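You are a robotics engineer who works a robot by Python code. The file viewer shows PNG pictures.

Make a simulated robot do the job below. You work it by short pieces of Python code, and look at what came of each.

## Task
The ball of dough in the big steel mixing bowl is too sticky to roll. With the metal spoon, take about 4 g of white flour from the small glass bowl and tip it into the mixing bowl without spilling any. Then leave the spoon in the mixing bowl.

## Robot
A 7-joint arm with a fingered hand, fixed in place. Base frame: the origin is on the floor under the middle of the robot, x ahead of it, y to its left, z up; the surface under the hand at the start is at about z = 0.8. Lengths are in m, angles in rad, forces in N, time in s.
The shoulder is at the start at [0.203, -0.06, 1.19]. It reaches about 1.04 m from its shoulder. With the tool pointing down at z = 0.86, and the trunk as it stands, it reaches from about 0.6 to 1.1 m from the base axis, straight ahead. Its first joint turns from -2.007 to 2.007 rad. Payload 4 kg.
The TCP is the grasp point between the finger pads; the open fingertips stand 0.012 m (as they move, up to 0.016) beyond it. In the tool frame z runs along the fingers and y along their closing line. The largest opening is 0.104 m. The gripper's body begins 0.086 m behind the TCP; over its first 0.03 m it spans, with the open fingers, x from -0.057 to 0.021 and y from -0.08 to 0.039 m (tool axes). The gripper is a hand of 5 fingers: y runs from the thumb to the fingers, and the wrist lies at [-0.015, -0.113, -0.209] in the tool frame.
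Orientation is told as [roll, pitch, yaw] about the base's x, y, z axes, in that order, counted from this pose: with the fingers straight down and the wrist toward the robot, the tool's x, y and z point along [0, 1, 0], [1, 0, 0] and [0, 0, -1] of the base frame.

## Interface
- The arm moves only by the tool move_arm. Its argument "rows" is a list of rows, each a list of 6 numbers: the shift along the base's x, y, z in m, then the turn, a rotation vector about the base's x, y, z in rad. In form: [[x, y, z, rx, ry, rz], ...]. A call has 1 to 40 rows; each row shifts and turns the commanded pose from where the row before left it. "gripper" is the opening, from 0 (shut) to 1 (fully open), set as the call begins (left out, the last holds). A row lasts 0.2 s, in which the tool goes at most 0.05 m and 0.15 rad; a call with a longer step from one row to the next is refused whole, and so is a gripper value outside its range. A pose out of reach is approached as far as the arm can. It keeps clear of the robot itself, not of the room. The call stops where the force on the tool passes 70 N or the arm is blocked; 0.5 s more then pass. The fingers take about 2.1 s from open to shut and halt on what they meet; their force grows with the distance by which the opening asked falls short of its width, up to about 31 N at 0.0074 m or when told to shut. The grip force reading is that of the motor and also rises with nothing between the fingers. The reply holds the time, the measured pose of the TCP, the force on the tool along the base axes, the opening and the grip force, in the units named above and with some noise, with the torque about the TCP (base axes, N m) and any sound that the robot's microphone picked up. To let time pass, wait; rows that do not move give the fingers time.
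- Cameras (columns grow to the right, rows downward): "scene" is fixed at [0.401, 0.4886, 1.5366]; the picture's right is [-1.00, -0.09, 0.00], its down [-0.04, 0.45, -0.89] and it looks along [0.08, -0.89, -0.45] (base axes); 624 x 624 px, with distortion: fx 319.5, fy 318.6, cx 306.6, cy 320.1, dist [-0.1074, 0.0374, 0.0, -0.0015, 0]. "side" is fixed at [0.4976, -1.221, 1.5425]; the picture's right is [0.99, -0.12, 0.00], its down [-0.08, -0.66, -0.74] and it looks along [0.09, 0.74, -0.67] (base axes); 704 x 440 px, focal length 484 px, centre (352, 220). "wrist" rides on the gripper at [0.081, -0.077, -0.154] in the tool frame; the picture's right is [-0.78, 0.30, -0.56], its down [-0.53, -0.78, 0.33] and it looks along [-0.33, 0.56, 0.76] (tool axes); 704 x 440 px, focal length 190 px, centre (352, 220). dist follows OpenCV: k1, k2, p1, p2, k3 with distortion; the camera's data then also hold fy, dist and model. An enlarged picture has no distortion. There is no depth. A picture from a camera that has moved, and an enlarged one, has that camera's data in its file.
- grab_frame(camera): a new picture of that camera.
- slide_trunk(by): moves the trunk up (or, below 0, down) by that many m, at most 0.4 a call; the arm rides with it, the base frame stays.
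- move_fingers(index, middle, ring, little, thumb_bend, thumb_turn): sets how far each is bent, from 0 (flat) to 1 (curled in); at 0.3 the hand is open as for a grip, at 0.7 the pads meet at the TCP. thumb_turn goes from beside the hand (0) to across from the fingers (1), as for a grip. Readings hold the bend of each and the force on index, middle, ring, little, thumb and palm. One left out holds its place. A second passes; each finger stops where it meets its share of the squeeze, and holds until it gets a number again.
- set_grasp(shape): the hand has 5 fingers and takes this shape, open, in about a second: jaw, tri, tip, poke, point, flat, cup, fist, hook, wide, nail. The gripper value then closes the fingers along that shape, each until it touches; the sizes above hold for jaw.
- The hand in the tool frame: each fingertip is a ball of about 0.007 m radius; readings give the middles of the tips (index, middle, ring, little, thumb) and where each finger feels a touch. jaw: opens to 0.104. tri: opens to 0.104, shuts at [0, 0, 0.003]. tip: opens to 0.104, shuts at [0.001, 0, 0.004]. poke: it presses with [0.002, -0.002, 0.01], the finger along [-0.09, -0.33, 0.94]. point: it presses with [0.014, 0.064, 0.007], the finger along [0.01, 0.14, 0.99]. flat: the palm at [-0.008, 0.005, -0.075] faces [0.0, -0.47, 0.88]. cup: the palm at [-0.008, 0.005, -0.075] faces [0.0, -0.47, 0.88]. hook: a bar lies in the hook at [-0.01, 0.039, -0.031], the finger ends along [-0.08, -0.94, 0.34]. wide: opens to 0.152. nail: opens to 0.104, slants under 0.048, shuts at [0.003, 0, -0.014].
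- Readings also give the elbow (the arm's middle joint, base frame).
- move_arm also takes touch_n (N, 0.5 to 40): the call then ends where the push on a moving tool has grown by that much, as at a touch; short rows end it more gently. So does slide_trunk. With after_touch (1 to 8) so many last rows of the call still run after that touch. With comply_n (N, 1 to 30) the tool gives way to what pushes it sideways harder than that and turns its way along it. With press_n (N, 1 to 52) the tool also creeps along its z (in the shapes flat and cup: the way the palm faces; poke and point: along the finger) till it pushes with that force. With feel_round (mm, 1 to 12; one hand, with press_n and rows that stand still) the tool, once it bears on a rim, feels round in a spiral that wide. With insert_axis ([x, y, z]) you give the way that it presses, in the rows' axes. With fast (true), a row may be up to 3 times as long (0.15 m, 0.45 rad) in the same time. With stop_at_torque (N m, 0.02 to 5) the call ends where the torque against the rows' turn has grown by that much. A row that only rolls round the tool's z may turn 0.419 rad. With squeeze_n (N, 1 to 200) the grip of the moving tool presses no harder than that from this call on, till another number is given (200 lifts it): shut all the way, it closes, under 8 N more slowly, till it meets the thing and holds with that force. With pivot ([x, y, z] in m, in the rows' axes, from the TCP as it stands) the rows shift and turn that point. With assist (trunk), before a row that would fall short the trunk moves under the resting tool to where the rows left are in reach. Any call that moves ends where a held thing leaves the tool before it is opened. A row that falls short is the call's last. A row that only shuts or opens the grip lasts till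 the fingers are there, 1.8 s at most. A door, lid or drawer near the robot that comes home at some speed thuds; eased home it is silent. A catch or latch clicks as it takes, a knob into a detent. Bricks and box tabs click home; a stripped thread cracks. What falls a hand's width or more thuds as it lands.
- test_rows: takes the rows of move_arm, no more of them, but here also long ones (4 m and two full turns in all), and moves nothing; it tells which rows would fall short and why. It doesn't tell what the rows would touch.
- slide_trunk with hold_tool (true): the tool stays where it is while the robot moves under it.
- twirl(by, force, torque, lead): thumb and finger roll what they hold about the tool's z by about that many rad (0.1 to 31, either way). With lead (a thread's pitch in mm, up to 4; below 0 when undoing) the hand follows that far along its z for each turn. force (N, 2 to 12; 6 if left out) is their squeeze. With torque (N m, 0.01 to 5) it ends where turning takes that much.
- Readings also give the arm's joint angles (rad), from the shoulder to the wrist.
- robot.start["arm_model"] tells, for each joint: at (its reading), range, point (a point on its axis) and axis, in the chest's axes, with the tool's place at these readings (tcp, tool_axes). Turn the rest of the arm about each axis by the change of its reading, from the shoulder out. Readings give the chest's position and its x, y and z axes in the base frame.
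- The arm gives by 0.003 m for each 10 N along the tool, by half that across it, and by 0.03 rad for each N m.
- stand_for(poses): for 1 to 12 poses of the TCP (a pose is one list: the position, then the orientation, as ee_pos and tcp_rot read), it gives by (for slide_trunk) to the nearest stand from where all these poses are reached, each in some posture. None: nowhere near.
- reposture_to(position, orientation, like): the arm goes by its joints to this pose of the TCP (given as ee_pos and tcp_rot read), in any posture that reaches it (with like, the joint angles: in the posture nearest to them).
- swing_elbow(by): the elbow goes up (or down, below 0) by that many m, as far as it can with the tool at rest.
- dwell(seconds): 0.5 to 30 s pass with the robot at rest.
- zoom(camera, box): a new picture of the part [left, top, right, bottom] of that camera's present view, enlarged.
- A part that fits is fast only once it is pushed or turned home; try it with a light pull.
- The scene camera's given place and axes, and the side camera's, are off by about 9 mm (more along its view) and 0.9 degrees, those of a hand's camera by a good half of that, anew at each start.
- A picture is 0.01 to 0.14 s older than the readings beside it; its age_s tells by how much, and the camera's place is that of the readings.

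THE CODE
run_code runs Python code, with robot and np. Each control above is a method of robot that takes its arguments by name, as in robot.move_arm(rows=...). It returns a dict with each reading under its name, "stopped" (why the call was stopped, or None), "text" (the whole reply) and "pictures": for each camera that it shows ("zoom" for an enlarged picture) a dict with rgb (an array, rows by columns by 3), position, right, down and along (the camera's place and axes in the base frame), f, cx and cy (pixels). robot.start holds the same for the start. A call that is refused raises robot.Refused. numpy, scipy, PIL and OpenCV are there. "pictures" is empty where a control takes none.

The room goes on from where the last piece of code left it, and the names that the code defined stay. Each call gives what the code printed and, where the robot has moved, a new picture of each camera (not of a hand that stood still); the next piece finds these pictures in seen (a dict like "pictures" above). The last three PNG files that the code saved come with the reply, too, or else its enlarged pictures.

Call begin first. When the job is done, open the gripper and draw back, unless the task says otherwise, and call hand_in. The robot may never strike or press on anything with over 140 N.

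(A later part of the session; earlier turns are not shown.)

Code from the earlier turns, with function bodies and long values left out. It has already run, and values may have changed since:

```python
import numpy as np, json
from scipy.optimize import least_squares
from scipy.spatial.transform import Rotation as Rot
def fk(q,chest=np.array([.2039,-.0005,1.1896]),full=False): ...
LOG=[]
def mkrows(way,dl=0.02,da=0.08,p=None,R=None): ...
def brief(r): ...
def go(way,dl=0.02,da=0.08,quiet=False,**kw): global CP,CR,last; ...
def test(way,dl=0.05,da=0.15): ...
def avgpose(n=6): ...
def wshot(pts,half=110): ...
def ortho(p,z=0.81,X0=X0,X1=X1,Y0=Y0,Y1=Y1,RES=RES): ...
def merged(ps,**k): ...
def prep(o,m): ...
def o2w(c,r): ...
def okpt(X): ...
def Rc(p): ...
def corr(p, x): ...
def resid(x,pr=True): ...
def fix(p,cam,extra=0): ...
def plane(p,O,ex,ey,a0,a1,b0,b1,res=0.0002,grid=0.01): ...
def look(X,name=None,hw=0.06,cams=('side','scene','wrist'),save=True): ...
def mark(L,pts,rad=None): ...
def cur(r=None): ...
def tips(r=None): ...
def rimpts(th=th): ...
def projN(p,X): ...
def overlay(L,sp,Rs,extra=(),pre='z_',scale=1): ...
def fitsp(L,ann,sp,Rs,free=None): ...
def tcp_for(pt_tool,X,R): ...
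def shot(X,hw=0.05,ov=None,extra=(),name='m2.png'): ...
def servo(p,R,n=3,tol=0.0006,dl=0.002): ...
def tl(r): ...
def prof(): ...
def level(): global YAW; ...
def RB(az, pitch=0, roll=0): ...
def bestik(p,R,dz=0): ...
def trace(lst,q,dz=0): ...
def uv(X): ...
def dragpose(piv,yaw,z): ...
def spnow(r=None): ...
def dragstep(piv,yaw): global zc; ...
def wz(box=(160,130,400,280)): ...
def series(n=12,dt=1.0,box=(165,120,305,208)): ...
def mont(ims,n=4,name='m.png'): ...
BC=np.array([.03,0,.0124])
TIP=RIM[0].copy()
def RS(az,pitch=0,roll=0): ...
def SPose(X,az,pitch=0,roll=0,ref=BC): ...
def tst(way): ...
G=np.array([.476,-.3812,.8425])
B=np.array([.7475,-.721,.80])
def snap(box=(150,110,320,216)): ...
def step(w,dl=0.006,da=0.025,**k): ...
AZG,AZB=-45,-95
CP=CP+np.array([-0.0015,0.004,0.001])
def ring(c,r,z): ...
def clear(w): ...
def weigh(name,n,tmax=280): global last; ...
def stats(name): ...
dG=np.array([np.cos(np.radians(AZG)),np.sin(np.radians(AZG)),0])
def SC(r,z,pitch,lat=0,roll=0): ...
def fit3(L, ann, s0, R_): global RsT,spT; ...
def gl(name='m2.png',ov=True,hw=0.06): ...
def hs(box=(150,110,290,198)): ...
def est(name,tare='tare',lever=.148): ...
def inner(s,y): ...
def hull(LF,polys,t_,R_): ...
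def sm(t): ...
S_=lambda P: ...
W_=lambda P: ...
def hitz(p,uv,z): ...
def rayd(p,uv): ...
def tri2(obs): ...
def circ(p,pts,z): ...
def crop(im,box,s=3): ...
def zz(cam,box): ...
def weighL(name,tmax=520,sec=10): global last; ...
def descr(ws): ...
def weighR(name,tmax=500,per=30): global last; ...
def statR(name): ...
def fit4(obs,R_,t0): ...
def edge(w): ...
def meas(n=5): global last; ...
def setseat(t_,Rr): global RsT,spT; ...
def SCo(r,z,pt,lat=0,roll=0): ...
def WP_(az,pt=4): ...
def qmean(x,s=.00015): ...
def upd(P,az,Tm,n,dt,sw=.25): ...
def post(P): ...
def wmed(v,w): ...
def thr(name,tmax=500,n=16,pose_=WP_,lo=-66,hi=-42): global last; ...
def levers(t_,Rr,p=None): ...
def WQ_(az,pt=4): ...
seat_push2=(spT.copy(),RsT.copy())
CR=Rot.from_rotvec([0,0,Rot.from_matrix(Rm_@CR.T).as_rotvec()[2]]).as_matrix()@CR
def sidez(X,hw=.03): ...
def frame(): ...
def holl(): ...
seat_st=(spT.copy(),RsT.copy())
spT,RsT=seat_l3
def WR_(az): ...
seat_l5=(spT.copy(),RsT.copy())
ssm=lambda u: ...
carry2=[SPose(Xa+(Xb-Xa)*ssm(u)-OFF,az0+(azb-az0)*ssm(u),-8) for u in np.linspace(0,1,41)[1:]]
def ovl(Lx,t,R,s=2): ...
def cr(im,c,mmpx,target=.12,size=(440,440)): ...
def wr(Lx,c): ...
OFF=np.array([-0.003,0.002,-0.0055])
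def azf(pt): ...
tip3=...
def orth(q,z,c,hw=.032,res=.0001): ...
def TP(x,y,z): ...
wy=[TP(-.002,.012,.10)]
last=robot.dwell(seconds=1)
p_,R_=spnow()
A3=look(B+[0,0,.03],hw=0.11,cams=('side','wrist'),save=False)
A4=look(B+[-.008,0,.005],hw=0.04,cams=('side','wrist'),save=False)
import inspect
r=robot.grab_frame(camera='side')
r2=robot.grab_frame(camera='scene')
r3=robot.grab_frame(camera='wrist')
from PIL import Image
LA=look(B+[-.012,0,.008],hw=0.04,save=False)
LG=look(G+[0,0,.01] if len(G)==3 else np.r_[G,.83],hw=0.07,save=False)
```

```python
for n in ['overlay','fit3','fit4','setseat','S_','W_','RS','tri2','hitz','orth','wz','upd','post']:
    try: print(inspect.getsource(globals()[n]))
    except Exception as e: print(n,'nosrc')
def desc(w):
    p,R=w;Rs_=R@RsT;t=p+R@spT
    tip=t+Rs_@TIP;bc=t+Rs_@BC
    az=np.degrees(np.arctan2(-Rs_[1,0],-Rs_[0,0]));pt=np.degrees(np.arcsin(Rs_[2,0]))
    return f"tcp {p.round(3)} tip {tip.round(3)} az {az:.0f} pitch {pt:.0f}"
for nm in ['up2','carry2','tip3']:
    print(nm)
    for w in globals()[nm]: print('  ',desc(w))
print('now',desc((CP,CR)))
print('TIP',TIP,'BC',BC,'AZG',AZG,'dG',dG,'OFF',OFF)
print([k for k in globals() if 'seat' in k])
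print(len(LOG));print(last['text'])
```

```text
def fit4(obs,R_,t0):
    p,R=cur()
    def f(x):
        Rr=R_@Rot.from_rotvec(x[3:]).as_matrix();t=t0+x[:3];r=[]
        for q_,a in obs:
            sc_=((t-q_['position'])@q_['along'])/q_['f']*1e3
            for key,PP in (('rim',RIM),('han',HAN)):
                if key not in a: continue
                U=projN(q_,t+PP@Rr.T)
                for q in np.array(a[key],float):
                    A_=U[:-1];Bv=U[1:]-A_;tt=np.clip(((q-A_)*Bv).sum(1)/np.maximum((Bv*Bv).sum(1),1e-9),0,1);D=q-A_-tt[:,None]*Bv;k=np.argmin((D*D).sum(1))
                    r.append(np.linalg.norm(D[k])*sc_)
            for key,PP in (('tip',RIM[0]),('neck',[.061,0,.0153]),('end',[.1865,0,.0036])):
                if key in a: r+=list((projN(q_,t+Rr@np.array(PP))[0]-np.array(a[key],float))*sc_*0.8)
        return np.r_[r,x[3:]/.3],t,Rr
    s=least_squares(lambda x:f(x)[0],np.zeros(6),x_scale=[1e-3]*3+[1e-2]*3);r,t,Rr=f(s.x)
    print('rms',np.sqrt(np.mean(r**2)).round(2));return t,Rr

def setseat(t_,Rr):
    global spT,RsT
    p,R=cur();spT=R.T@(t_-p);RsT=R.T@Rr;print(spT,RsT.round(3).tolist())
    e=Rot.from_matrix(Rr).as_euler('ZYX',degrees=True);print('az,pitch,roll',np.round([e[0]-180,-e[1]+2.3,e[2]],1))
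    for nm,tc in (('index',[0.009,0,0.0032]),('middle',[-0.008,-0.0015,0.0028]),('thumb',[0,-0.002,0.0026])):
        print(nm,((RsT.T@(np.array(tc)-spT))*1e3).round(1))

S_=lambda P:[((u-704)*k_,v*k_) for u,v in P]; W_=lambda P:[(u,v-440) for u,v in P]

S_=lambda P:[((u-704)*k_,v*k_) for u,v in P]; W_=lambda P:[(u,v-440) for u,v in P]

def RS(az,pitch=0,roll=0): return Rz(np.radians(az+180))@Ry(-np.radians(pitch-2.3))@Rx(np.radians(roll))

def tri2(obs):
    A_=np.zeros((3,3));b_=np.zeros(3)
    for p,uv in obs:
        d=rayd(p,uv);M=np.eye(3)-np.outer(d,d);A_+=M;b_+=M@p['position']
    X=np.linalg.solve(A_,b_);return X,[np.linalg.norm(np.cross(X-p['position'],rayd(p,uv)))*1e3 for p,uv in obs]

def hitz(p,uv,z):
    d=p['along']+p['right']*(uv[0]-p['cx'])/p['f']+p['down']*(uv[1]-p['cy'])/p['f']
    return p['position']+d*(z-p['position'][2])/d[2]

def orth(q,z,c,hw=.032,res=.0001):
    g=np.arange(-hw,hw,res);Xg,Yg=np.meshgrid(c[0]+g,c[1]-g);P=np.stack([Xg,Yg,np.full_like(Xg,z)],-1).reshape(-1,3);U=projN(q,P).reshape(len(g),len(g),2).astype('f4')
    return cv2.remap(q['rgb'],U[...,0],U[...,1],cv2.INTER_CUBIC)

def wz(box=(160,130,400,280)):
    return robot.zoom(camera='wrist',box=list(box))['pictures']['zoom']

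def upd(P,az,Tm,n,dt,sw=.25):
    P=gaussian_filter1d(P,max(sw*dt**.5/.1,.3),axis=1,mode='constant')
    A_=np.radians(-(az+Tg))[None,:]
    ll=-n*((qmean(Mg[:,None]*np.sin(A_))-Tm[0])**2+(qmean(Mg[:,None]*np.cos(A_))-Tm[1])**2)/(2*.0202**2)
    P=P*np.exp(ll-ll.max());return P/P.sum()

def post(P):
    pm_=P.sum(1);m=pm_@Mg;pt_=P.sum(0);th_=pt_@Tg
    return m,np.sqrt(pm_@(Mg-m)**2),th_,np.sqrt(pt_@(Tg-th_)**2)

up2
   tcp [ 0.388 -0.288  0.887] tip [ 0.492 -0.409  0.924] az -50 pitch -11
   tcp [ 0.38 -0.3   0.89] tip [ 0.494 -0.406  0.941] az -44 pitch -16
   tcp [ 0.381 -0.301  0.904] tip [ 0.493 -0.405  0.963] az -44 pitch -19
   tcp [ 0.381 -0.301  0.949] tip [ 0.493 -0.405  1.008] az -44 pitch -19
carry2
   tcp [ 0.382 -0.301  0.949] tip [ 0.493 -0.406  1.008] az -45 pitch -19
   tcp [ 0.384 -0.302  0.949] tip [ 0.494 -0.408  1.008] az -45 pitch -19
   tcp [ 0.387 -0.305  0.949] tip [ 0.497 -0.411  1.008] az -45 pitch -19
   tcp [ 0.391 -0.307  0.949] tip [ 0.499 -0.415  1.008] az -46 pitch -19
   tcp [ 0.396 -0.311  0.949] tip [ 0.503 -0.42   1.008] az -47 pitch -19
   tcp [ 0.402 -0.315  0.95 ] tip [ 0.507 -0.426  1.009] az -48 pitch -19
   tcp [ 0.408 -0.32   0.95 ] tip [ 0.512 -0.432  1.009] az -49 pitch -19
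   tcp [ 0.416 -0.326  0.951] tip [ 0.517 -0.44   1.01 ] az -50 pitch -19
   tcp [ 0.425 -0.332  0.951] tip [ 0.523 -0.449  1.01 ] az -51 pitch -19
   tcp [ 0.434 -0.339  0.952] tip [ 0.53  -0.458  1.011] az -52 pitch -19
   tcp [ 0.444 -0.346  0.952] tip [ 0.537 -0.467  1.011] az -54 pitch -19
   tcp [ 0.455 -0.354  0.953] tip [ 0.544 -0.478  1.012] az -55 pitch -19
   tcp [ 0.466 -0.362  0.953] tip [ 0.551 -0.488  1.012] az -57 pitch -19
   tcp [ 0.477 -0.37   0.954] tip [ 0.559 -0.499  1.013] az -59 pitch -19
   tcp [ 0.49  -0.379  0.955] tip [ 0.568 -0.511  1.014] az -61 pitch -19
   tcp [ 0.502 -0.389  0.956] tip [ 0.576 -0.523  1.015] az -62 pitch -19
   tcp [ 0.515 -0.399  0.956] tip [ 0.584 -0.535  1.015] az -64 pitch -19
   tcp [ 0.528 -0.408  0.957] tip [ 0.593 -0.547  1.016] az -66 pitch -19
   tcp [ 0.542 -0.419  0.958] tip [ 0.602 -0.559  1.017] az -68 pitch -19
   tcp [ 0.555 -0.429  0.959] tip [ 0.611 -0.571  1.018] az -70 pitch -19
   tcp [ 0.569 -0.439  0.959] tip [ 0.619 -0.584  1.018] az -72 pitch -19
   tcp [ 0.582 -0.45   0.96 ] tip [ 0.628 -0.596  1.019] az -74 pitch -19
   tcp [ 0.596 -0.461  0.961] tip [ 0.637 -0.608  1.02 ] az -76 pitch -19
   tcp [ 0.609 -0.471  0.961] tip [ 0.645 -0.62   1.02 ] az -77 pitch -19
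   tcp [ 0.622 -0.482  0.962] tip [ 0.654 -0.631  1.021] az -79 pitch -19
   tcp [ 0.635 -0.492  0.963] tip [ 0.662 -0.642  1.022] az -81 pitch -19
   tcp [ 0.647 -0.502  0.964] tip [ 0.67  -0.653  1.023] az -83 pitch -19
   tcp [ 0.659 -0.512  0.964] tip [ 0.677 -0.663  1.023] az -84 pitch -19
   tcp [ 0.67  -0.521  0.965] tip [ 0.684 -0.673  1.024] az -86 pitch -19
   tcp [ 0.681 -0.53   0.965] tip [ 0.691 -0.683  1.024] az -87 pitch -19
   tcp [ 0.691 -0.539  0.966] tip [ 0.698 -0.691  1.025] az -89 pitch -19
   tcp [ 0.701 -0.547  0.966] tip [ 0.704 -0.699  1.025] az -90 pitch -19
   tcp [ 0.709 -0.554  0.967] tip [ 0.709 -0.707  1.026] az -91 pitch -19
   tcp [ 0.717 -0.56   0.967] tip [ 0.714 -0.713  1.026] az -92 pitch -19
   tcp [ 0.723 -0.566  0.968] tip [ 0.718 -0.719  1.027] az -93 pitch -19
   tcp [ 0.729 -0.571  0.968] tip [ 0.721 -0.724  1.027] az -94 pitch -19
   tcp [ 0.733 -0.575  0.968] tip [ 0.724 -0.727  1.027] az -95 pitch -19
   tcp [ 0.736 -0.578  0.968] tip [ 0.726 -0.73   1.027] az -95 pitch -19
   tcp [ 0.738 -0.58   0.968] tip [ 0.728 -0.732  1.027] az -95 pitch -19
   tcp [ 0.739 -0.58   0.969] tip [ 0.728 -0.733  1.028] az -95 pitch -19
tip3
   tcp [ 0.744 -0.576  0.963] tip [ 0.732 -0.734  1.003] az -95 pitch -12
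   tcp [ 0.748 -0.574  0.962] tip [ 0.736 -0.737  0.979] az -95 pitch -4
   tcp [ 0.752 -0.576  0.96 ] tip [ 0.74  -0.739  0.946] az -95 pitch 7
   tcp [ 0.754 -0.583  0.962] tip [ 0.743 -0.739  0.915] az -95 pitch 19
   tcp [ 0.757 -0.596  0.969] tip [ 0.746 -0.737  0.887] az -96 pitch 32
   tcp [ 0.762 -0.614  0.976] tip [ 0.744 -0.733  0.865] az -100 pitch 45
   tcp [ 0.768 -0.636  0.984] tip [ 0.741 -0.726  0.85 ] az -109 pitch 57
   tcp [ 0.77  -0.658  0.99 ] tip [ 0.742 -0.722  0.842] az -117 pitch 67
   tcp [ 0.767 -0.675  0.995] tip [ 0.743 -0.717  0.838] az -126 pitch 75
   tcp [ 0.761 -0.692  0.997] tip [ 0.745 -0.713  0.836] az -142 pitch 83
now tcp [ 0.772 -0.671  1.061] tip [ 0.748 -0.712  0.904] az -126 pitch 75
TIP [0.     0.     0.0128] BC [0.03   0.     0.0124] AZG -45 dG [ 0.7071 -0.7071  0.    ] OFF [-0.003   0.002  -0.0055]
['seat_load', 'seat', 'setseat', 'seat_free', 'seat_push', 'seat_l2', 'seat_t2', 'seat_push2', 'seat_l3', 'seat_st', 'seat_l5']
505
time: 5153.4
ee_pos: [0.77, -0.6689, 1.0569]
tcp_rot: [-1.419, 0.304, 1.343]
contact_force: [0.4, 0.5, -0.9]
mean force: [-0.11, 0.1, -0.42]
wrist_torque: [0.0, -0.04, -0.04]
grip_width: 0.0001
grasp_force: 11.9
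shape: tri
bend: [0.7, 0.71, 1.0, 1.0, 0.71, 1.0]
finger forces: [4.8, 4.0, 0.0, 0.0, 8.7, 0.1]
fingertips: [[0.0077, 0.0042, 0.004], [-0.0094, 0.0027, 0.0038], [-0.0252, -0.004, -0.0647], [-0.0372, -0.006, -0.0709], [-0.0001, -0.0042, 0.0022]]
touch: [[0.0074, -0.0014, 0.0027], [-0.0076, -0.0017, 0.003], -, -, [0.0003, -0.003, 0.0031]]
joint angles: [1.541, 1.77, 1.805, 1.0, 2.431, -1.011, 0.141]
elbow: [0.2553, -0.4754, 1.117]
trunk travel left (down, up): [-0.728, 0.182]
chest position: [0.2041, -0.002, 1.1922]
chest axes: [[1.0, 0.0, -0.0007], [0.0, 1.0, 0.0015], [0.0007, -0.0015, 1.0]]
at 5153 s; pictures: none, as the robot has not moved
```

```python
import re
def ln(t,k):
    m=re.search(r'^'+k+r': (.*)$',t,re.M);return m.group(1) if m else None
for i in list(range(len(LOG)-150,len(LOG)-40,12))+list(range(len(LOG)-40,len(LOG))):
    t=LOG[i];print(i,ln(t,'time'),ln(t,'ee_pos'),ln(t,'tcp_rot'),ln(t,'joint angles'),ln(t,'elbow'))
back=[(w[0]+[0,0,dz],w[1]) for w,dz in zip(tip3[7::-1],[.06,.05,.04,.03,.02,.01,0,0])]+carry2[::-4]+[carry2[0]]
test(back)
```

```text
355 4192.7 [0.377, -0.2835, 0.8775] [1.081, 1.218, -1.315] [1.703, 1.012, 0.126, 2.424, 1.342, 0.595, -0.803] [0.159, -0.4353, 1.3836]
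367 4272.1 [0.4051, -0.2665, 0.8893] [0.898, 1.293, -1.717] [1.646, 0.998, 0.143, 2.562, 1.773, 0.627, -0.949] [0.1804, -0.4366, 1.3882]
379 4363.8 [0.4082, -0.2647, 0.8888] [0.925, 1.303, -1.691] [1.651, 1.007, 0.148, 2.559, 1.763, 0.627, -0.939] [0.1771, -0.4379, 1.3841]
391 4459.4 [0.4097, -0.2654, 0.888] [0.901, 1.303, -1.723] [1.653, 1.004, 0.157, 2.562, 1.785, 0.621, -0.946] [0.1774, -0.4406, 1.3897]
403 4517.5 [0.3851, -0.2814, 0.8861] [0.738, 1.303, -1.682] [1.621, 0.949, 0.112, 2.449, 1.321, 0.562, -0.597] [0.19, -0.4278, 1.4032]
415 4603.6 [0.3839, -0.2833, 0.8857] [0.717, 1.299, -1.688] [1.623, 0.944, 0.115, 2.436, 1.285, 0.553, -0.569] [0.1883, -0.4246, 1.4099]
427 4700.9 [0.3885, -0.2792, 0.8868] [0.732, 1.306, -1.716] [1.627, 0.951, 0.12, 2.461, 1.374, 0.559, -0.627] [0.1887, -0.43, 1.4056]
439 4785.7 [0.4318, -0.3421, 1.0123] [-1.486, 0.471, 2.58] [0.929, 0.941, -0.367, 1.852, 0.483, 1.696, 1.133] [0.4106, -0.3629, 1.414]
451 4820.3 [0.3762, -0.2882, 0.8773] [0.248, 1.412, -2.094] [1.499, 0.967, 0.003, 2.34, 1.035, 0.674, -0.262] [0.2327, -0.4286, 1.4017]
463 4884.0 [0.4025, -0.2703, 0.8786] [0.724, 1.305, -1.86] [1.682, 1.002, 0.19, 2.531, 1.71, 0.529, -0.871] [0.1675, -0.435, 1.3889]
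465 4896.8 [0.4047, -0.2676, 0.8794] [0.708, 1.306, -1.893] [1.63, 1.002, 0.145, 2.538, 1.752, 0.578, -0.887] [0.1864, -0.437, 1.3864]
466 4903.2 [0.3963, -0.2767, 0.8789] [0.716, 1.307, -1.809] [1.634, 0.986, 0.136, 2.491, 1.56, 0.555, -0.754] [0.1849, -0.4368, 1.3945]
467 4910.0 [0.404, -0.2701, 0.8775] [0.719, 1.303, -1.882] [1.632, 1.004, 0.147, 2.536, 1.758, 0.578, -0.895] [0.1867, -0.439, 1.3871]
468 4916.6 [0.394, -0.277, 0.8794] [0.721, 1.308, -1.788] [1.648, 0.99, 0.145, 2.478, 1.513, 0.541, -0.726] [0.1789, -0.4353, 1.3917]
469 4923.5 [0.4081, -0.2691, 0.8783] [0.708, 1.303, -1.919] [1.642, 1.012, 0.164, 2.552, 1.827, 0.579, -0.939] [0.1829, -0.439, 1.3852]
470 4930.7 [0.3939, -0.2779, 0.8809] [0.709, 1.306, -1.786] [1.656, 0.981, 0.154, 2.477, 1.487, 0.527, -0.703] [0.1767, -0.4332, 1.3962]
471 4937.6 [0.4084, -0.2678, 0.8785] [0.708, 1.307, -1.922] [1.669, 1.014, 0.188, 2.555, 1.833, 0.557, -0.948] [0.1742, -0.4386, 1.3828]
472 4944.3 [0.397, -0.2755, 0.878] [0.7, 1.308, -1.833] [1.632, 0.99, 0.138, 2.496, 1.59, 0.552, -0.773] [0.1852, -0.4369, 1.3918]
473 4951.0 [0.4086, -0.2691, 0.8793] [0.722, 1.305, -1.912] [1.623, 1.014, 0.145, 2.553, 1.836, 0.604, -0.944] [0.1854, -0.4426, 1.3846]
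474 4958.0 [0.3952, -0.2777, 0.8802] [0.705, 1.306, -1.802] [1.63, 0.984, 0.134, 2.482, 1.534, 0.548, -0.735] [0.1859, -0.434, 1.3932]
475 4964.8 [0.407, -0.2685, 0.8791] [0.709, 1.306, -1.921] [1.637, 1.012, 0.159, 2.552, 1.826, 0.585, -0.935] [0.1832, -0.4413, 1.3853]
476 4972.0 [0.3931, -0.2795, 0.8798] [0.709, 1.303, -1.777] [1.641, 0.979, 0.136, 2.47, 1.471, 0.539, -0.695] [0.1811, -0.4348, 1.3954]
477 4979.0 [0.4093, -0.2669, 0.8794] [0.716, 1.299, -1.916] [1.655, 1.016, 0.18, 2.553, 1.845, 0.567, -0.958] [0.1768, -0.4395, 1.3868]
478 4986.1 [0.3935, -0.2782, 0.8805] [0.714, 1.304, -1.781] [1.665, 0.984, 0.166, 2.473, 1.48, 0.517, -0.702] [0.1719, -0.434, 1.3968]
479 4993.6 [0.408, -0.2672, 0.8785] [0.711, 1.309, -1.92] [1.63, 1.011, 0.152, 2.555, 1.827, 0.595, -0.935] [0.1854, -0.4372, 1.3869]
480 5000.4 [0.396, -0.2777, 0.88] [0.704, 1.306, -1.81] [1.637, 0.984, 0.138, 2.485, 1.536, 0.545, -0.738] [0.182, -0.4339, 1.3939]
481 5007.2 [0.4078, -0.2683, 0.8783] [0.708, 1.302, -1.925] [1.642, 1.014, 0.164, 2.553, 1.84, 0.581, -0.949] [0.1829, -0.438, 1.3843]
482 5014.0 [0.3959, -0.2756, 0.8778] [0.714, 1.302, -1.805] [1.656, 0.991, 0.157, 2.489, 1.557, 0.531, -0.759] [0.1746, -0.437, 1.3932]
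483 5020.8 [0.4093, -0.2671, 0.8793] [0.715, 1.307, -1.919] [1.655, 1.014, 0.176, 2.557, 1.836, 0.572, -0.949] [0.1773, -0.4403, 1.3852]
484 5027.5 [0.3954, -0.2763, 0.8774] [0.703, 1.307, -1.817] [1.667, 0.988, 0.168, 2.487, 1.539, 0.518, -0.74] [0.1733, -0.4367, 1.393]
485 5034.2 [0.4087, -0.2686, 0.8783] [0.712, 1.303, -1.919] [1.667, 1.011, 0.187, 2.557, 1.834, 0.56, -0.949] [0.172, -0.4393, 1.3844]
486 5040.8 [0.396, -0.2762, 0.879] [0.703, 1.306, -1.816] [1.637, 0.986, 0.14, 2.489, 1.553, 0.546, -0.75] [0.1827, -0.4352, 1.3929]
487 5047.5 [0.4091, -0.2673, 0.8791] [0.718, 1.306, -1.909] [1.63, 1.011, 0.154, 2.553, 1.824, 0.593, -0.935] [0.1875, -0.4442, 1.3849]
488 5054.1 [0.3982, -0.2743, 0.8806] [0.71, 1.304, -1.825] [1.644, 0.988, 0.148, 2.501, 1.597, 0.546, -0.784] [0.179, -0.4343, 1.392]
489 5060.6 [0.4092, -0.2693, 0.8782] [0.72, 1.305, -1.911] [1.644, 1.009, 0.162, 2.553, 1.817, 0.581, -0.932] [0.1837, -0.4379, 1.3819]
490 5067.1 [0.4006, -0.2722, 0.8789] [0.711, 1.305, -1.843] [1.653, 0.991, 0.161, 2.515, 1.644, 0.541, -0.817] [0.1761, -0.4373, 1.3931]
491 5073.5 [0.4083, -0.2673, 0.8783] [0.713, 1.307, -1.916] [1.655, 1.016, 0.175, 2.553, 1.834, 0.571, -0.948] [0.179, -0.4401, 1.3844]
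492 5080.3 [0.3995, -0.274, 0.8785] [0.728, 1.306, -1.819] [1.672, 0.998, 0.176, 2.505, 1.618, 0.525, -0.806] [0.1718, -0.4379, 1.3907]
493 5087.0 [0.4088, -0.2665, 0.8782] [0.713, 1.306, -1.917] [1.656, 1.018, 0.176, 2.553, 1.834, 0.571, -0.948] [0.1772, -0.4396, 1.3816]
494 5100.1 [0.3781, -0.2987, 0.943] [1.252, 1.162, -1.164] [1.682, 0.841, 0.08, 2.466, 1.248, 0.744, -0.702] [0.166, -0.3991, 1.4472]
495 5108.5 [0.5527, -0.426, 0.953] [1.26, 1.159, -1.602] [1.461, 0.852, 0.307, 2.295, 2.018, 0.648, -0.634] [0.2524, -0.4032, 1.4452]
496 5116.5 [0.736, -0.5781, 0.9629] [1.255, 1.159, -2.049] [1.005, 0.932, 0.168, 1.803, 2.615, 0.435, -0.415] [0.4008, -0.3629, 1.4145]
497 5126.1 [0.7539, -0.5894, 0.9631] [-1.13, 1.089, 1.915] [1.588, 1.456, 1.204, 1.381, 2.475, -0.644, -0.405] [0.231, -0.4801, 1.2259]
498 5134.4 [0.7648, -0.6642, 0.9868] [-1.402, 0.371, 1.385] [1.538, 1.808, 1.702, 0.965, 2.475, -1.005, -0.016] [0.2546, -0.472, 1.0991]
499 5136.0 [0.7636, -0.6735, 0.9914] [-1.419, 0.304, 1.343] [1.534, 1.824, 1.726, 0.939, 2.506, -1.002, 0.005] [0.2566, -0.4694, 1.0934]
500 5140.5 [0.7515, -0.702, 0.9845] [-1.419, 0.304, 1.343] [1.489, 1.829, 1.787, 0.782, 2.491, -1.11, -0.049] [0.2758, -0.4683, 1.0931]
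501 5142.1 [0.7524, -0.7026, 0.9689] [-1.419, 0.304, 1.343] [1.478, 1.847, 1.789, 0.757, 2.489, -1.115, -0.073] [0.2834, -0.4638, 1.0849]
502 5145.5 [0.7689, -0.6633, 0.9684] [-1.419, 0.304, 1.343] [1.529, 1.885, 1.782, 0.96, 2.416, -0.995, 0.023] [0.2591, -0.4665, 1.0692]
503 5147.9 [0.7685, -0.6627, 0.9951] [-1.419, 0.304, 1.343] [1.539, 1.852, 1.784, 0.99, 2.417, -0.99, 0.066] [0.2577, -0.4695, 1.083]
504 5152.4 [0.7701, -0.6688, 1.057] [-1.419, 0.304, 1.343] [1.541, 1.77, 1.805, 1.0, 2.431, -1.011, 0.141] [0.2553, -0.4754, 1.117]
every row is in reach
fingertips at the last pose, as now bent (base frame): [[0.388, -0.304, 0.943], [0.377, -0.292, 0.938], [0.313, -0.323, 0.946], [0.301, -0.318, 0.944], [0.38, -0.297, 0.949]]
at 5153 s; pictures: scene, wrist, side
```

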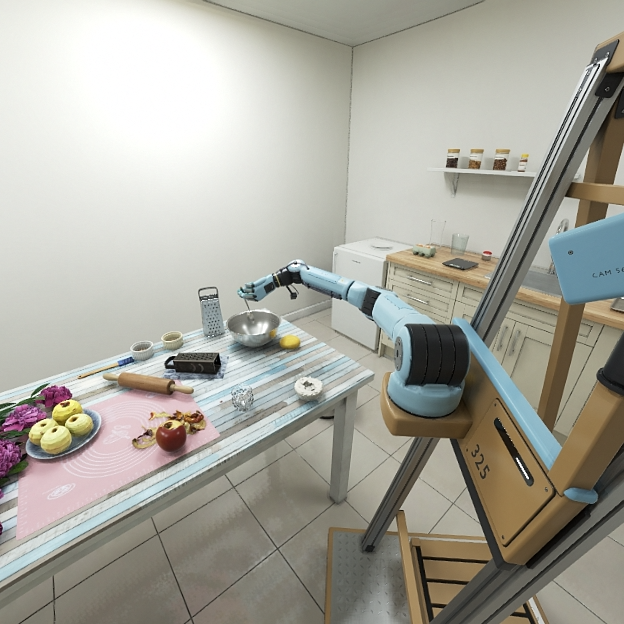

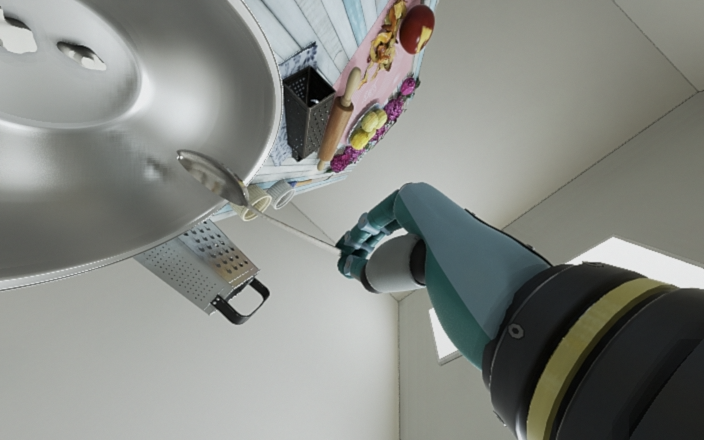

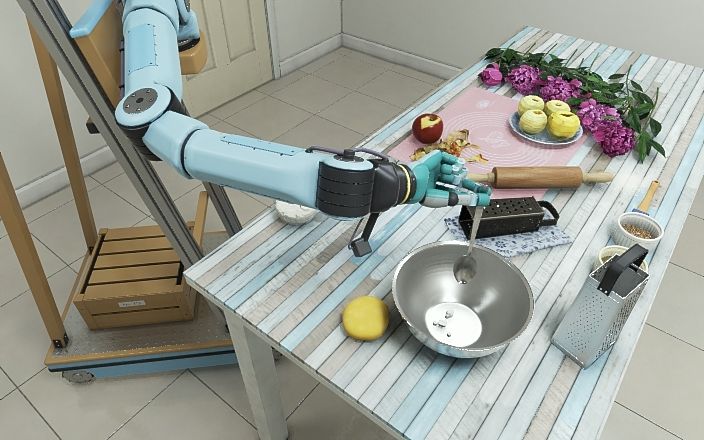

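```python
for w in back[:8]:
    print(clear((w[0]+OFF,w[1])))
for w in back[:8]:
    r=step(w,dl=.008,da=.03)
    if r['stopped'] or r['finger forces'][4]<6: break
print(r['elbow'])
```

```text
{'hs': 110, 'hg': 278, 'ho': 151, 'hz': np.float64(1.005), 'han_s': 106, 'bowl_s': 85, 'han_g': 377, 'bowl_g': 360}
{'hs': 88, 'hg': 260, 'ho': 156, 'hz': np.float64(0.989), 'han_s': 98, 'bowl_s': 85, 'han_g': 366, 'bowl_g': 359}
{'hs': 67, 'hg': 243, 'ho': 163, 'hz': np.float64(0.969), 'han_s': 90, 'bowl_s': 87, 'han_g': 343, 'bowl_g': 361}
{'hs': 50, 'hg': 213, 'ho': 148, 'hz': np.float64(0.95), 'han_s': 77, 'bowl_s': 87, 'han_g': 320, 'bowl_g': 360}
{'hs': 37, 'hg': 182, 'ho': 139, 'hz': np.float64(0.935), 'han_s': 66, 'bowl_s': 88, 'han_g': 302, 'bowl_g': 358}
{'hs': 29, 'hg': 162, 'ho': 132, 'hz': np.float64(0.926), 'han_s': 60, 'bowl_s': 92, 'han_g': 290, 'bowl_g': 356}
{'hs': 23, 'hg': 149, 'ho': 125, 'hz': np.float64(0.909), 'han_s': 55, 'bowl_s': 98, 'han_g': 282, 'bowl_g': 355}
{'hs': 26, 'hg': 147, 'ho': 124, 'hz': np.float64(0.904), 'han_s': 58, 'bowl_s': 109, 'han_g': 280, 'bowl_g': 357}
5154.9 err [-4.  1. -4.] q [1.545, 1.745, 1.77, 1.025, 2.377, -1.052, 0.077] ff [5.1, 3.9, 8.9] None
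5156.7 err [-3.  1. -3.] q [1.559, 1.728, 1.724, 1.094, 2.295, -1.063, -0.007] ff [5.2, 3.8, 8.8] None
5159.1 err [-4.  1. -4.] q [1.583, 1.707, 1.672, 1.185, 2.196, -1.061, -0.119] ff [5.2, 4.3, 9.2] None
5161.1 err [-4.  1. -4.] q [1.628, 1.681, 1.6, 1.34, 2.046, -0.951, -0.154] ff [5.5, 4.5, 9.7] None
5163.3 err [-3.  2. -3.] q [1.667, 1.625, 1.489, 1.51, 1.831, -0.771, -0.056] ff [6.0, 3.8, 9.4] None
5165.2 err [-3.  2. -3.] q [1.676, 1.552, 1.372, 1.63, 1.562, -0.623, 0.115] ff [6.1, 3.6, 9.4] None
5167.1 err [-4.  1. -3.] q [1.672, 1.52, 1.302, 1.721, 1.19, -0.586, 0.37] ff [6.7, 3.4, 9.9] None
5168.7 err [-4.  2. -3.] q [1.682, 1.536, 1.302, 1.77, 0.944, -0.639, 0.482] ff [6.8, 3.5, 10.0] None
[0.1947, -0.4866, 1.1959]
at 5169 s; pictures: scene, wrist, side
```

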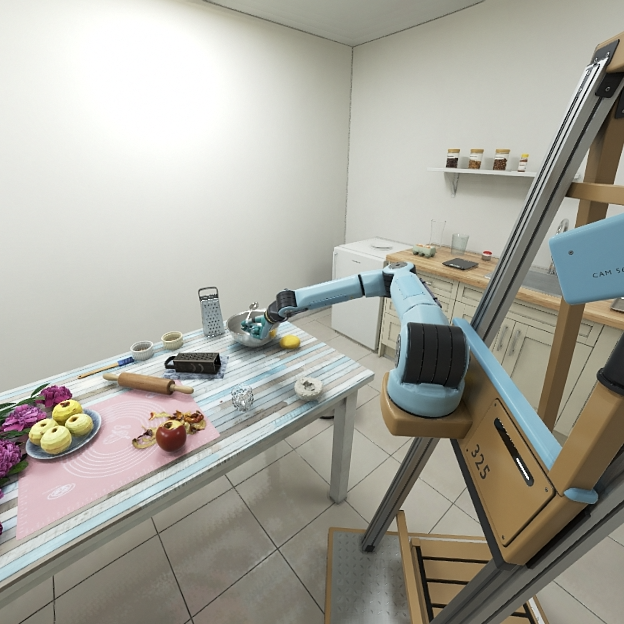

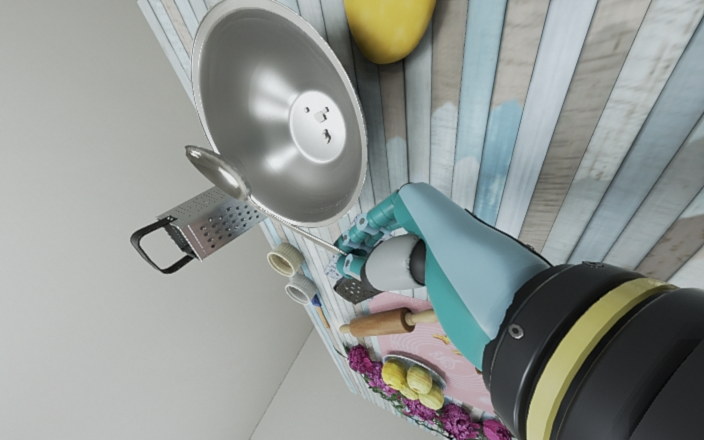

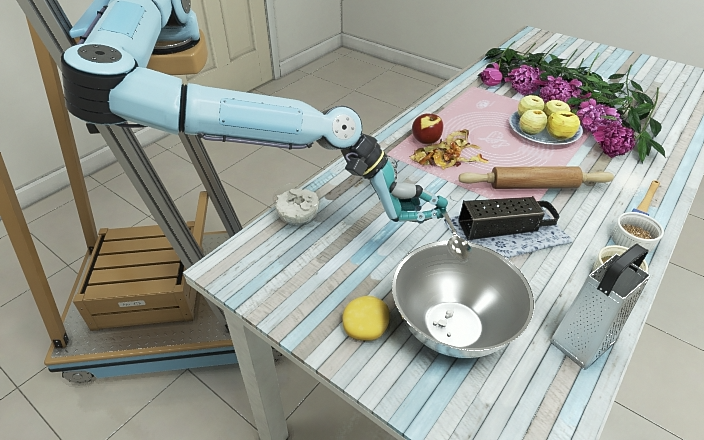

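```python
am=robot.start['arm_model'];print(am)
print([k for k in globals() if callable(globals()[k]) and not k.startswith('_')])
Lb=look(B+[-.012,0,.008],hw=0.04,cams=('wrist',))
```

```text
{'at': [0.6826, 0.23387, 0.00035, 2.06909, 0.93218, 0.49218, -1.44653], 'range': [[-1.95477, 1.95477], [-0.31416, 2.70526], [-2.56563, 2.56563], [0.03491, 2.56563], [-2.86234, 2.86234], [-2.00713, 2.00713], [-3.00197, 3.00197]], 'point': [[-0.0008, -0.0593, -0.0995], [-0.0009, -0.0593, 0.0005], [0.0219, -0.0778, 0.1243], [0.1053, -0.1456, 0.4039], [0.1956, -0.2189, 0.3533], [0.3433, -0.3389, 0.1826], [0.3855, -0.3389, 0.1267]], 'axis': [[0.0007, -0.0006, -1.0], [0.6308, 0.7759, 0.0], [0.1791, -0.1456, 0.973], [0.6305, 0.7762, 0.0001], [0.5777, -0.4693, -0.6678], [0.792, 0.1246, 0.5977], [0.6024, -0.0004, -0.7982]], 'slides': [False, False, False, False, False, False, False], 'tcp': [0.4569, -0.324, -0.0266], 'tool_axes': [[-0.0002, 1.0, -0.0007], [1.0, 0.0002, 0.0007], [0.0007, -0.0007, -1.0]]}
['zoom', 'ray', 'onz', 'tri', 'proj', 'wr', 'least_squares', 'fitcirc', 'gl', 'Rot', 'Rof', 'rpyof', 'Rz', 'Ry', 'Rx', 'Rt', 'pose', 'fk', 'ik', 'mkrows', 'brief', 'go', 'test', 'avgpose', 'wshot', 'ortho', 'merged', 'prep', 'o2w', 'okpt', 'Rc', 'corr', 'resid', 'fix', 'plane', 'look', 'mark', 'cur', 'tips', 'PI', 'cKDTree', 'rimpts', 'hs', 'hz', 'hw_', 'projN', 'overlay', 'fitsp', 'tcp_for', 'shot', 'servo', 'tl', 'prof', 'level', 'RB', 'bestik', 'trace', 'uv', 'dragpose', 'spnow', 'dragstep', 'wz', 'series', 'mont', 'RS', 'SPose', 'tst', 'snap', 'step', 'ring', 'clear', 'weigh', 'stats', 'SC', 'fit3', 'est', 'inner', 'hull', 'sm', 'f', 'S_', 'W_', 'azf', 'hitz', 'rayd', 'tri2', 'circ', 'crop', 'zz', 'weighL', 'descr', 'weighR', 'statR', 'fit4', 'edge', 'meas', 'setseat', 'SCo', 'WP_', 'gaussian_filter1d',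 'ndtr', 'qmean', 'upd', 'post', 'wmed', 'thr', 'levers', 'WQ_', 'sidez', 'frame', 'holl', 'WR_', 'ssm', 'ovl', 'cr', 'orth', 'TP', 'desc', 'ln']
at 5169 s; pictures: z_wrist.png
```

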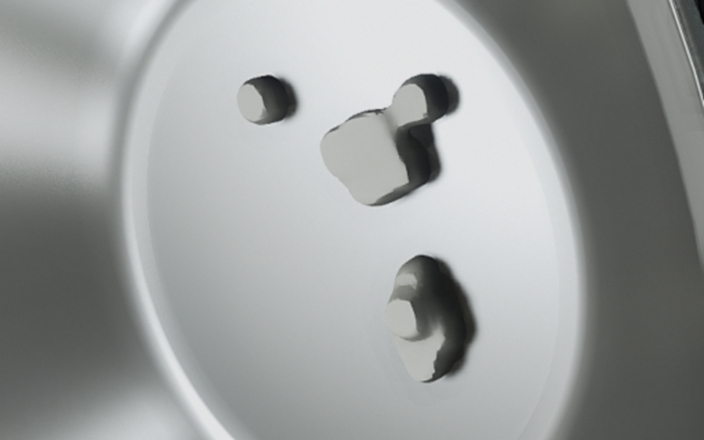

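```python
def ik3(p,R,q3,qi):
    def f(x):
        q=np.insert(x,2,q3);a,b=fk(q);return np.r_[(a-p)*3,Rot.from_matrix(b@R.T).as_rotvec()]
    s=least_squares(f,np.delete(qi,2));return np.insert(s.x,2,q3),np.linalg.norm(s.fun)
qn=np.array(last['joint angles'])
q=qn.copy();prev=[]
for nm,w in [('now',(CP,CR))]+[(f'c{i}',carry2[i]) for i in (39,30,24,19,14,8,0)]:
    q,e=ik3(w[0],w[1],1.3,q);qq=q.copy();print(nm)
    for q3 in np.arange(1.3,-.05,-.1):
        qq,e=ik3(w[0],w[1],q3,qq)
        if round(q3*10)%3==1: print('   ',qq.round(2),round(e,4),fk(qq,full=True)[2][3].round(2))
```

```text
Traceback (most recent call last):
  File "code164", line 8, in <module>
    q,e=ik3(w[0],w[1],1.3,q);qq=q.copy();print(nm)
        ~~~^^^^^^^^^^^^^^^^^
  File "code164", line 4, in ik3
    s=least_squares(f,np.delete(qi,2));return np.insert(s.x,2,q3),np.linalg.norm(s.fun)
  File "code164", line 3, in f
    q=np.insert(x,2,q3);a,b=fk(q);return np.r_[(a-p)*3,Rot.from_matrix(b@R.T).as_rotvec()]
                            ~~^^^
  File "code7", line 7, in fk
    Ri=Rot.from_rotvec(AA[i]*(q[i]-q0[i])).as_matrix(); ti=AP[i]-Ri@AP[i]
                                   ~~^^^
KeyError: 0
at 5169 s; pictures: none, as the robot has not moved
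```

```python
AM_=robot.start['arm_model'];AP_=np.array(AM_['point']);AA_=np.array(AM_['axis']);Q0_=np.array(AM_['at']);QR_=np.array(AM_['range'])
def fk2(q,full=False):
    chest=np.array(last['chest position']);R=np.eye(3);t=np.zeros(3);pts=[]
    for i in range(7):
        pts.append(R@AP_[i]+t+chest)
        Ri=Rot.from_rotvec(AA_[i]*(q[i]-Q0_[i])).as_matrix(); ti=AP_[i]-Ri@AP_[i]
        t=R@ti+t; R=R@Ri
    p=R@np.array(AM_['tcp'])+t+chest; Rr=R@np.array(AM_['tool_axes']).T
    return (p,Rr,pts) if full else (p,Rr)
def ik3(p,R,q3,qi):
    def f(x):
        q=np.insert(x,2,q3);a,b=fk2(q);return np.r_[(a-p)*3,Rot.from_matrix(b@R.T).as_rotvec()]
    s=least_squares(f,np.delete(qi,2));return np.insert(s.x,2,q3),np.linalg.norm(s.fun)
qn=np.array(last['joint angles']);print(fk2(qn)[0],last['ee_pos'])
q=qn.copy()
for nm,w in [('now',(CP,CR))]+[(f'c{i}',carry2[i]) for i in (39,30,24,19,14,8,0)]:
    q,e=ik3(w[0],w[1],1.3,q);qq=q.copy();print(nm)
    for q3 in np.arange(1.3,-.05,-.1):
        qq,e=ik3(w[0],w[1],q3,qq)
        if round(q3*10)%3==1: print('   ',qq.round(2),round(e,4),fk2(qq,full=True)[2][3].round(2))
```

```text
[ 0.7404 -0.5739  0.9629] [0.7399, -0.5736, 0.9599]
now
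    [ 1.67  1.54  1.3   1.76  0.93 -0.64  0.49] 0.0 [ 0.2  -0.49  1.2 ]
    [ 1.55  1.27  1.    1.76  0.78 -0.39  0.93] 0.0 [ 0.24 -0.47  1.3 ]
    [ 1.38  1.08  0.7   1.76  0.24 -0.25  1.7 ] 0.0 [ 0.3  -0.44  1.37]
    [ 1.17  0.97  0.4   1.76 -0.47 -0.28  2.6 ] 0.0 [ 0.36 -0.4   1.4 ]
    [ 0.95  0.93  0.1   1.76 -0.79 -0.4   3.1 ] 0.0 [ 0.42 -0.36  1.42]
c39
    [ 1.68  1.55  1.3   1.8   0.75 -0.7   0.54] 0.0 [ 0.19 -0.49  1.19]
    [ 1.56  1.27  1.    1.8   0.59 -0.48  1.02] 0.0 [ 0.24 -0.47  1.3 ]
    [ 1.38  1.08  0.7   1.8   0.2  -0.37  1.65] 0.0 [ 0.3  -0.44  1.37]
    [ 1.17  0.97  0.4   1.8  -0.24 -0.38  2.3 ] 0.0 [ 0.36 -0.4   1.4 ]
    [ 0.95  0.92  0.1   1.8  -0.54 -0.46  2.78] 0.0 [ 0.42 -0.35  1.42]
c30
    [ 1.82  1.56  1.3   1.97  0.75 -0.66  0.44] 0.0 [ 0.14 -0.48  1.19]
    [ 1.68  1.24  1.    1.97  0.44 -0.44  1.06] 0.0 [ 0.19 -0.47  1.31]
    [ 1.48  1.04  0.7   1.97 -0.1  -0.38  1.83] 0.0 [ 0.26 -0.44  1.38]
    [ 1.25  0.92  0.4   1.97 -0.5  -0.46  2.41] 0.0 [ 0.33 -0.4   1.42]
    [ 1.02  0.87  0.1   1.97 -0.69 -0.58  2.77] 0.0 [ 0.39 -0.36  1.43]
c24
    [ 2.02  1.6   1.3   2.16  0.85 -0.6   0.18] 0.0 [ 0.05 -0.46  1.17]
    [ 1.85  1.23  1.    2.16  0.27 -0.35  1.03] 0.0 [ 0.12 -0.46  1.31]
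    [ 1.63  1.    0.7   2.16 -0.5  -0.39  1.99] 0.0 [ 0.21 -0.44  1.39]
    [ 1.39  0.88  0.4   2.16 -0.8  -0.55  2.45] 0.0 [ 0.28 -0.4   1.43]
    [ 1.13  0.83  0.1   2.16 -0.91 -0.71  2.69] 0.0 [ 0.35 -0.37  1.45]
c19
    [ 2.22  1.67  1.3   2.3   1.08 -0.58 -0.23] 0.0 [-0.02 -0.42  1.14]
    [ 2.04  1.24  1.    2.3   0.24 -0.22  0.83] 0.0 [ 0.05 -0.44  1.31]
    [ 1.8   1.    0.7   2.3  -0.87 -0.36  2.11] 0.0 [ 0.14 -0.43  1.4 ]
    [ 1.54  0.87  0.4   2.3  -1.08 -0.59  2.44] 0.0 [ 0.23 -0.41  1.44]
    [ 1.27  0.82  0.1   2.3  -1.13 -0.79  2.6 ] 0.0 [ 0.31 -0.38  1.45]
c14
    [ 2.43  1.74  1.3   2.39  1.39 -0.65 -0.72] 0.0 [-0.09 -0.36  1.11]
    [ 2.22  1.27  1.    2.39  0.99 -0.1  -0.14] 0.0 [-0.02 -0.41  1.3 ]
    [ 1.97  1.    0.7   2.39  1.8   0.3  -0.84] 0.0 [ 0.08 -0.42  1.39]
    [ 1.7   0.87  0.4   2.39  1.75  0.58 -0.71] 0.0 [ 0.17 -0.41  1.44]
    [ 1.43  0.82  0.1   2.39  1.76  0.81 -0.64] 0.0 [ 0.26 -0.39  1.45]
c8
    [ 2.64  1.81  1.3   2.45  1.66 -0.81 -1.14] 0.0 [-0.14 -0.29  1.08]
    [ 2.41  1.3   1.    2.45  2.17 -0.22 -1.56] 0.0 [-0.08 -0.36  1.29]
    [ 2.15  1.02  0.7   2.45  4.22 -0.26 -3.54] 0.0 [ 0.02 -0.39  1.39]
    [ 1.87  0.88  0.4   2.45  4.52 -0.54 -3.79] 0.0 [ 0.11 -0.4   1.43]
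    [ 1.59  0.83  0.1   2.45  4.62 -0.78 -3.85] 0.0 [ 0.2  -0.4   1.45]
c0
    [ 2.77  1.86  1.3   2.47  1.78 -0.96 -1.36] 0.0 [-0.16 -0.24  1.06]
    [ 2.53  1.32  1.    2.47  2.3  -0.38 -1.82] 0.0 [-0.12 -0.33  1.28]
    [ 2.26  1.03  0.7   2.47  3.67 -0.29 -3.17] 0.0 [-0.02 -0.37  1.38]
    [ 1.98  0.89  0.4   2.47  4.22 -0.52 -3.7 ] 0.0 [ 0.08 -0.39  1.43]
    [ 1.7   0.84  0.1   2.47  4.41 -0.74 -3.86] 0.0 [ 0.16 -0.4   1.45]
at 5169 s; pictures: none, as the robot has not moved
```

```python
print(seat_push2 if 'seat_push2' in globals() else None);print(seat_l5);print(seat_st);print(spT,RsT)
seat_steep_now=(spT.copy(),RsT.copy())
spT,RsT=seat_push2
scp=[SCo(*a) for a in [(-.014,.92,20),(-.014,.89,45),(-.014,.86,63),(-.014,.841,61),(-.003,.828,52),(.008,.825,43),(.012,.847,30),(.023,.879,5)]]
spT,RsT=seat_steep_now
for w in scp: print(desc(w))
rest=[(w[0]+[0,0,.02],w[1]) for w in carry2[36::-4]]
test(rest+scp)
# joint-linear path
qa=np.array(last['joint angles']);qb,e=ik3(CP,CR,.168,np.array([1.005,0.932,0.168,1.803,2.615,0.435,-0.415]));print(qb,e)
for s in np.linspace(0,1,7):
    w=fk2(qa+(qb-qa)*s);print(round(s,2),desc(w),np.degrees(Rot.from_matrix(w[1]@CR.T).as_rotvec()).round(0))
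```

```text
(array([0.1618, 0.0245, 0.0083]), array([[-0.9876,  0.014 ,  0.1564],
       [-0.1516,  0.1746, -0.9729],
       [-0.041 , -0.9845, -0.1703]]))
(array([0.1582, 0.0333, 0.0233]), array([[-0.9688,  0.0994,  0.2271],
       [-0.2078,  0.1735, -0.9626],
       [-0.1351, -0.9798, -0.1475]]))
(array([0.16  , 0.0277, 0.0065]), array([[-0.9885, -0.0108,  0.1506],
       [-0.1505,  0.1522, -0.9768],
       [-0.0124, -0.9883, -0.1521]]))
[0.1622 0.0175 0.013 ] [[-0.9955  0.0473  0.0825]
 [-0.0761  0.1228 -0.9895]
 [-0.0569 -0.9913 -0.1186]]
tcp [ 0.355 -0.261  0.963] tip [ 0.474 -0.369  0.932] az -43 pitch 14
tcp [ 0.377 -0.283  0.997] tip [ 0.476 -0.371  0.901] az -43 pitch 39
tcp [ 0.403 -0.31   1.002] tip [ 0.477 -0.372  0.87 ] az -42 pitch 57
tcp [ 0.4   -0.306  0.98 ] tip [ 0.477 -0.372  0.851] az -42 pitch 55
tcp [ 0.394 -0.3    0.95 ] tip [ 0.484 -0.379  0.838] az -43 pitch 46
tcp [ 0.39  -0.296  0.928] tip [ 0.491 -0.386  0.836] az -43 pitch 37
tcp [ 0.379 -0.286  0.917] tip [ 0.493 -0.388  0.858] az -43 pitch 24
tcp [ 0.378 -0.284  0.879] tip [ 0.499 -0.394  0.891] az -43 pitch -1
would fall short: row 12, 13, 14, 15, 16 (row 12: joint 6, 7 at its end (1 is at the shoulder); short by 0.005 m and 0.035 rad; another posture of the arm reaches the last pose; with assist the robot looks for a place from which the rows are in reach)
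fingertips at the last pose, as now bent (base frame): [[0.384, -0.288, 0.872], [0.372, -0.275, 0.871], [0.311, -0.308, 0.888], [0.298, -0.303, 0.89], [0.377, -0.28, 0.881]]
[ 1.0033  0.9342  0.168   1.7629  2.395   0.3705 -0.1265] 2.733470823002554e-13
0.0 tcp [ 0.74  -0.574  0.963] tip [ 0.729 -0.733  1.   ] az -95 pitch -11 [ 1. -0.  0.]
0.17 tcp [ 0.754 -0.504  0.906] tip [ 0.771 -0.665  0.924] az -85 pitch -4 [7. 6. 9.]
0.33 tcp [ 0.75  -0.463  0.869] tip [ 0.781 -0.624  0.873] az -81 pitch 1 [12.  9. 14.]
0.5 tcp [ 0.743 -0.454  0.854] tip [ 0.775 -0.614  0.85 ] az -81 pitch 4 [15. 11. 14.]
0.67 tcp [ 0.74  -0.474  0.863] tip [ 0.763 -0.636  0.863] az -83 pitch 2 [14. 10. 11.]
0.83 tcp [ 0.742 -0.518  0.897] tip [ 0.75  -0.68   0.912] az -88 pitch -3 [9. 6. 6.]
1.0 tcp [ 0.744 -0.576  0.963] tip [ 0.732 -0.734  1.003] az -95 pitch -12 [0. 0. 0.]
at 5169 s; pictures: scene, wrist, side
```

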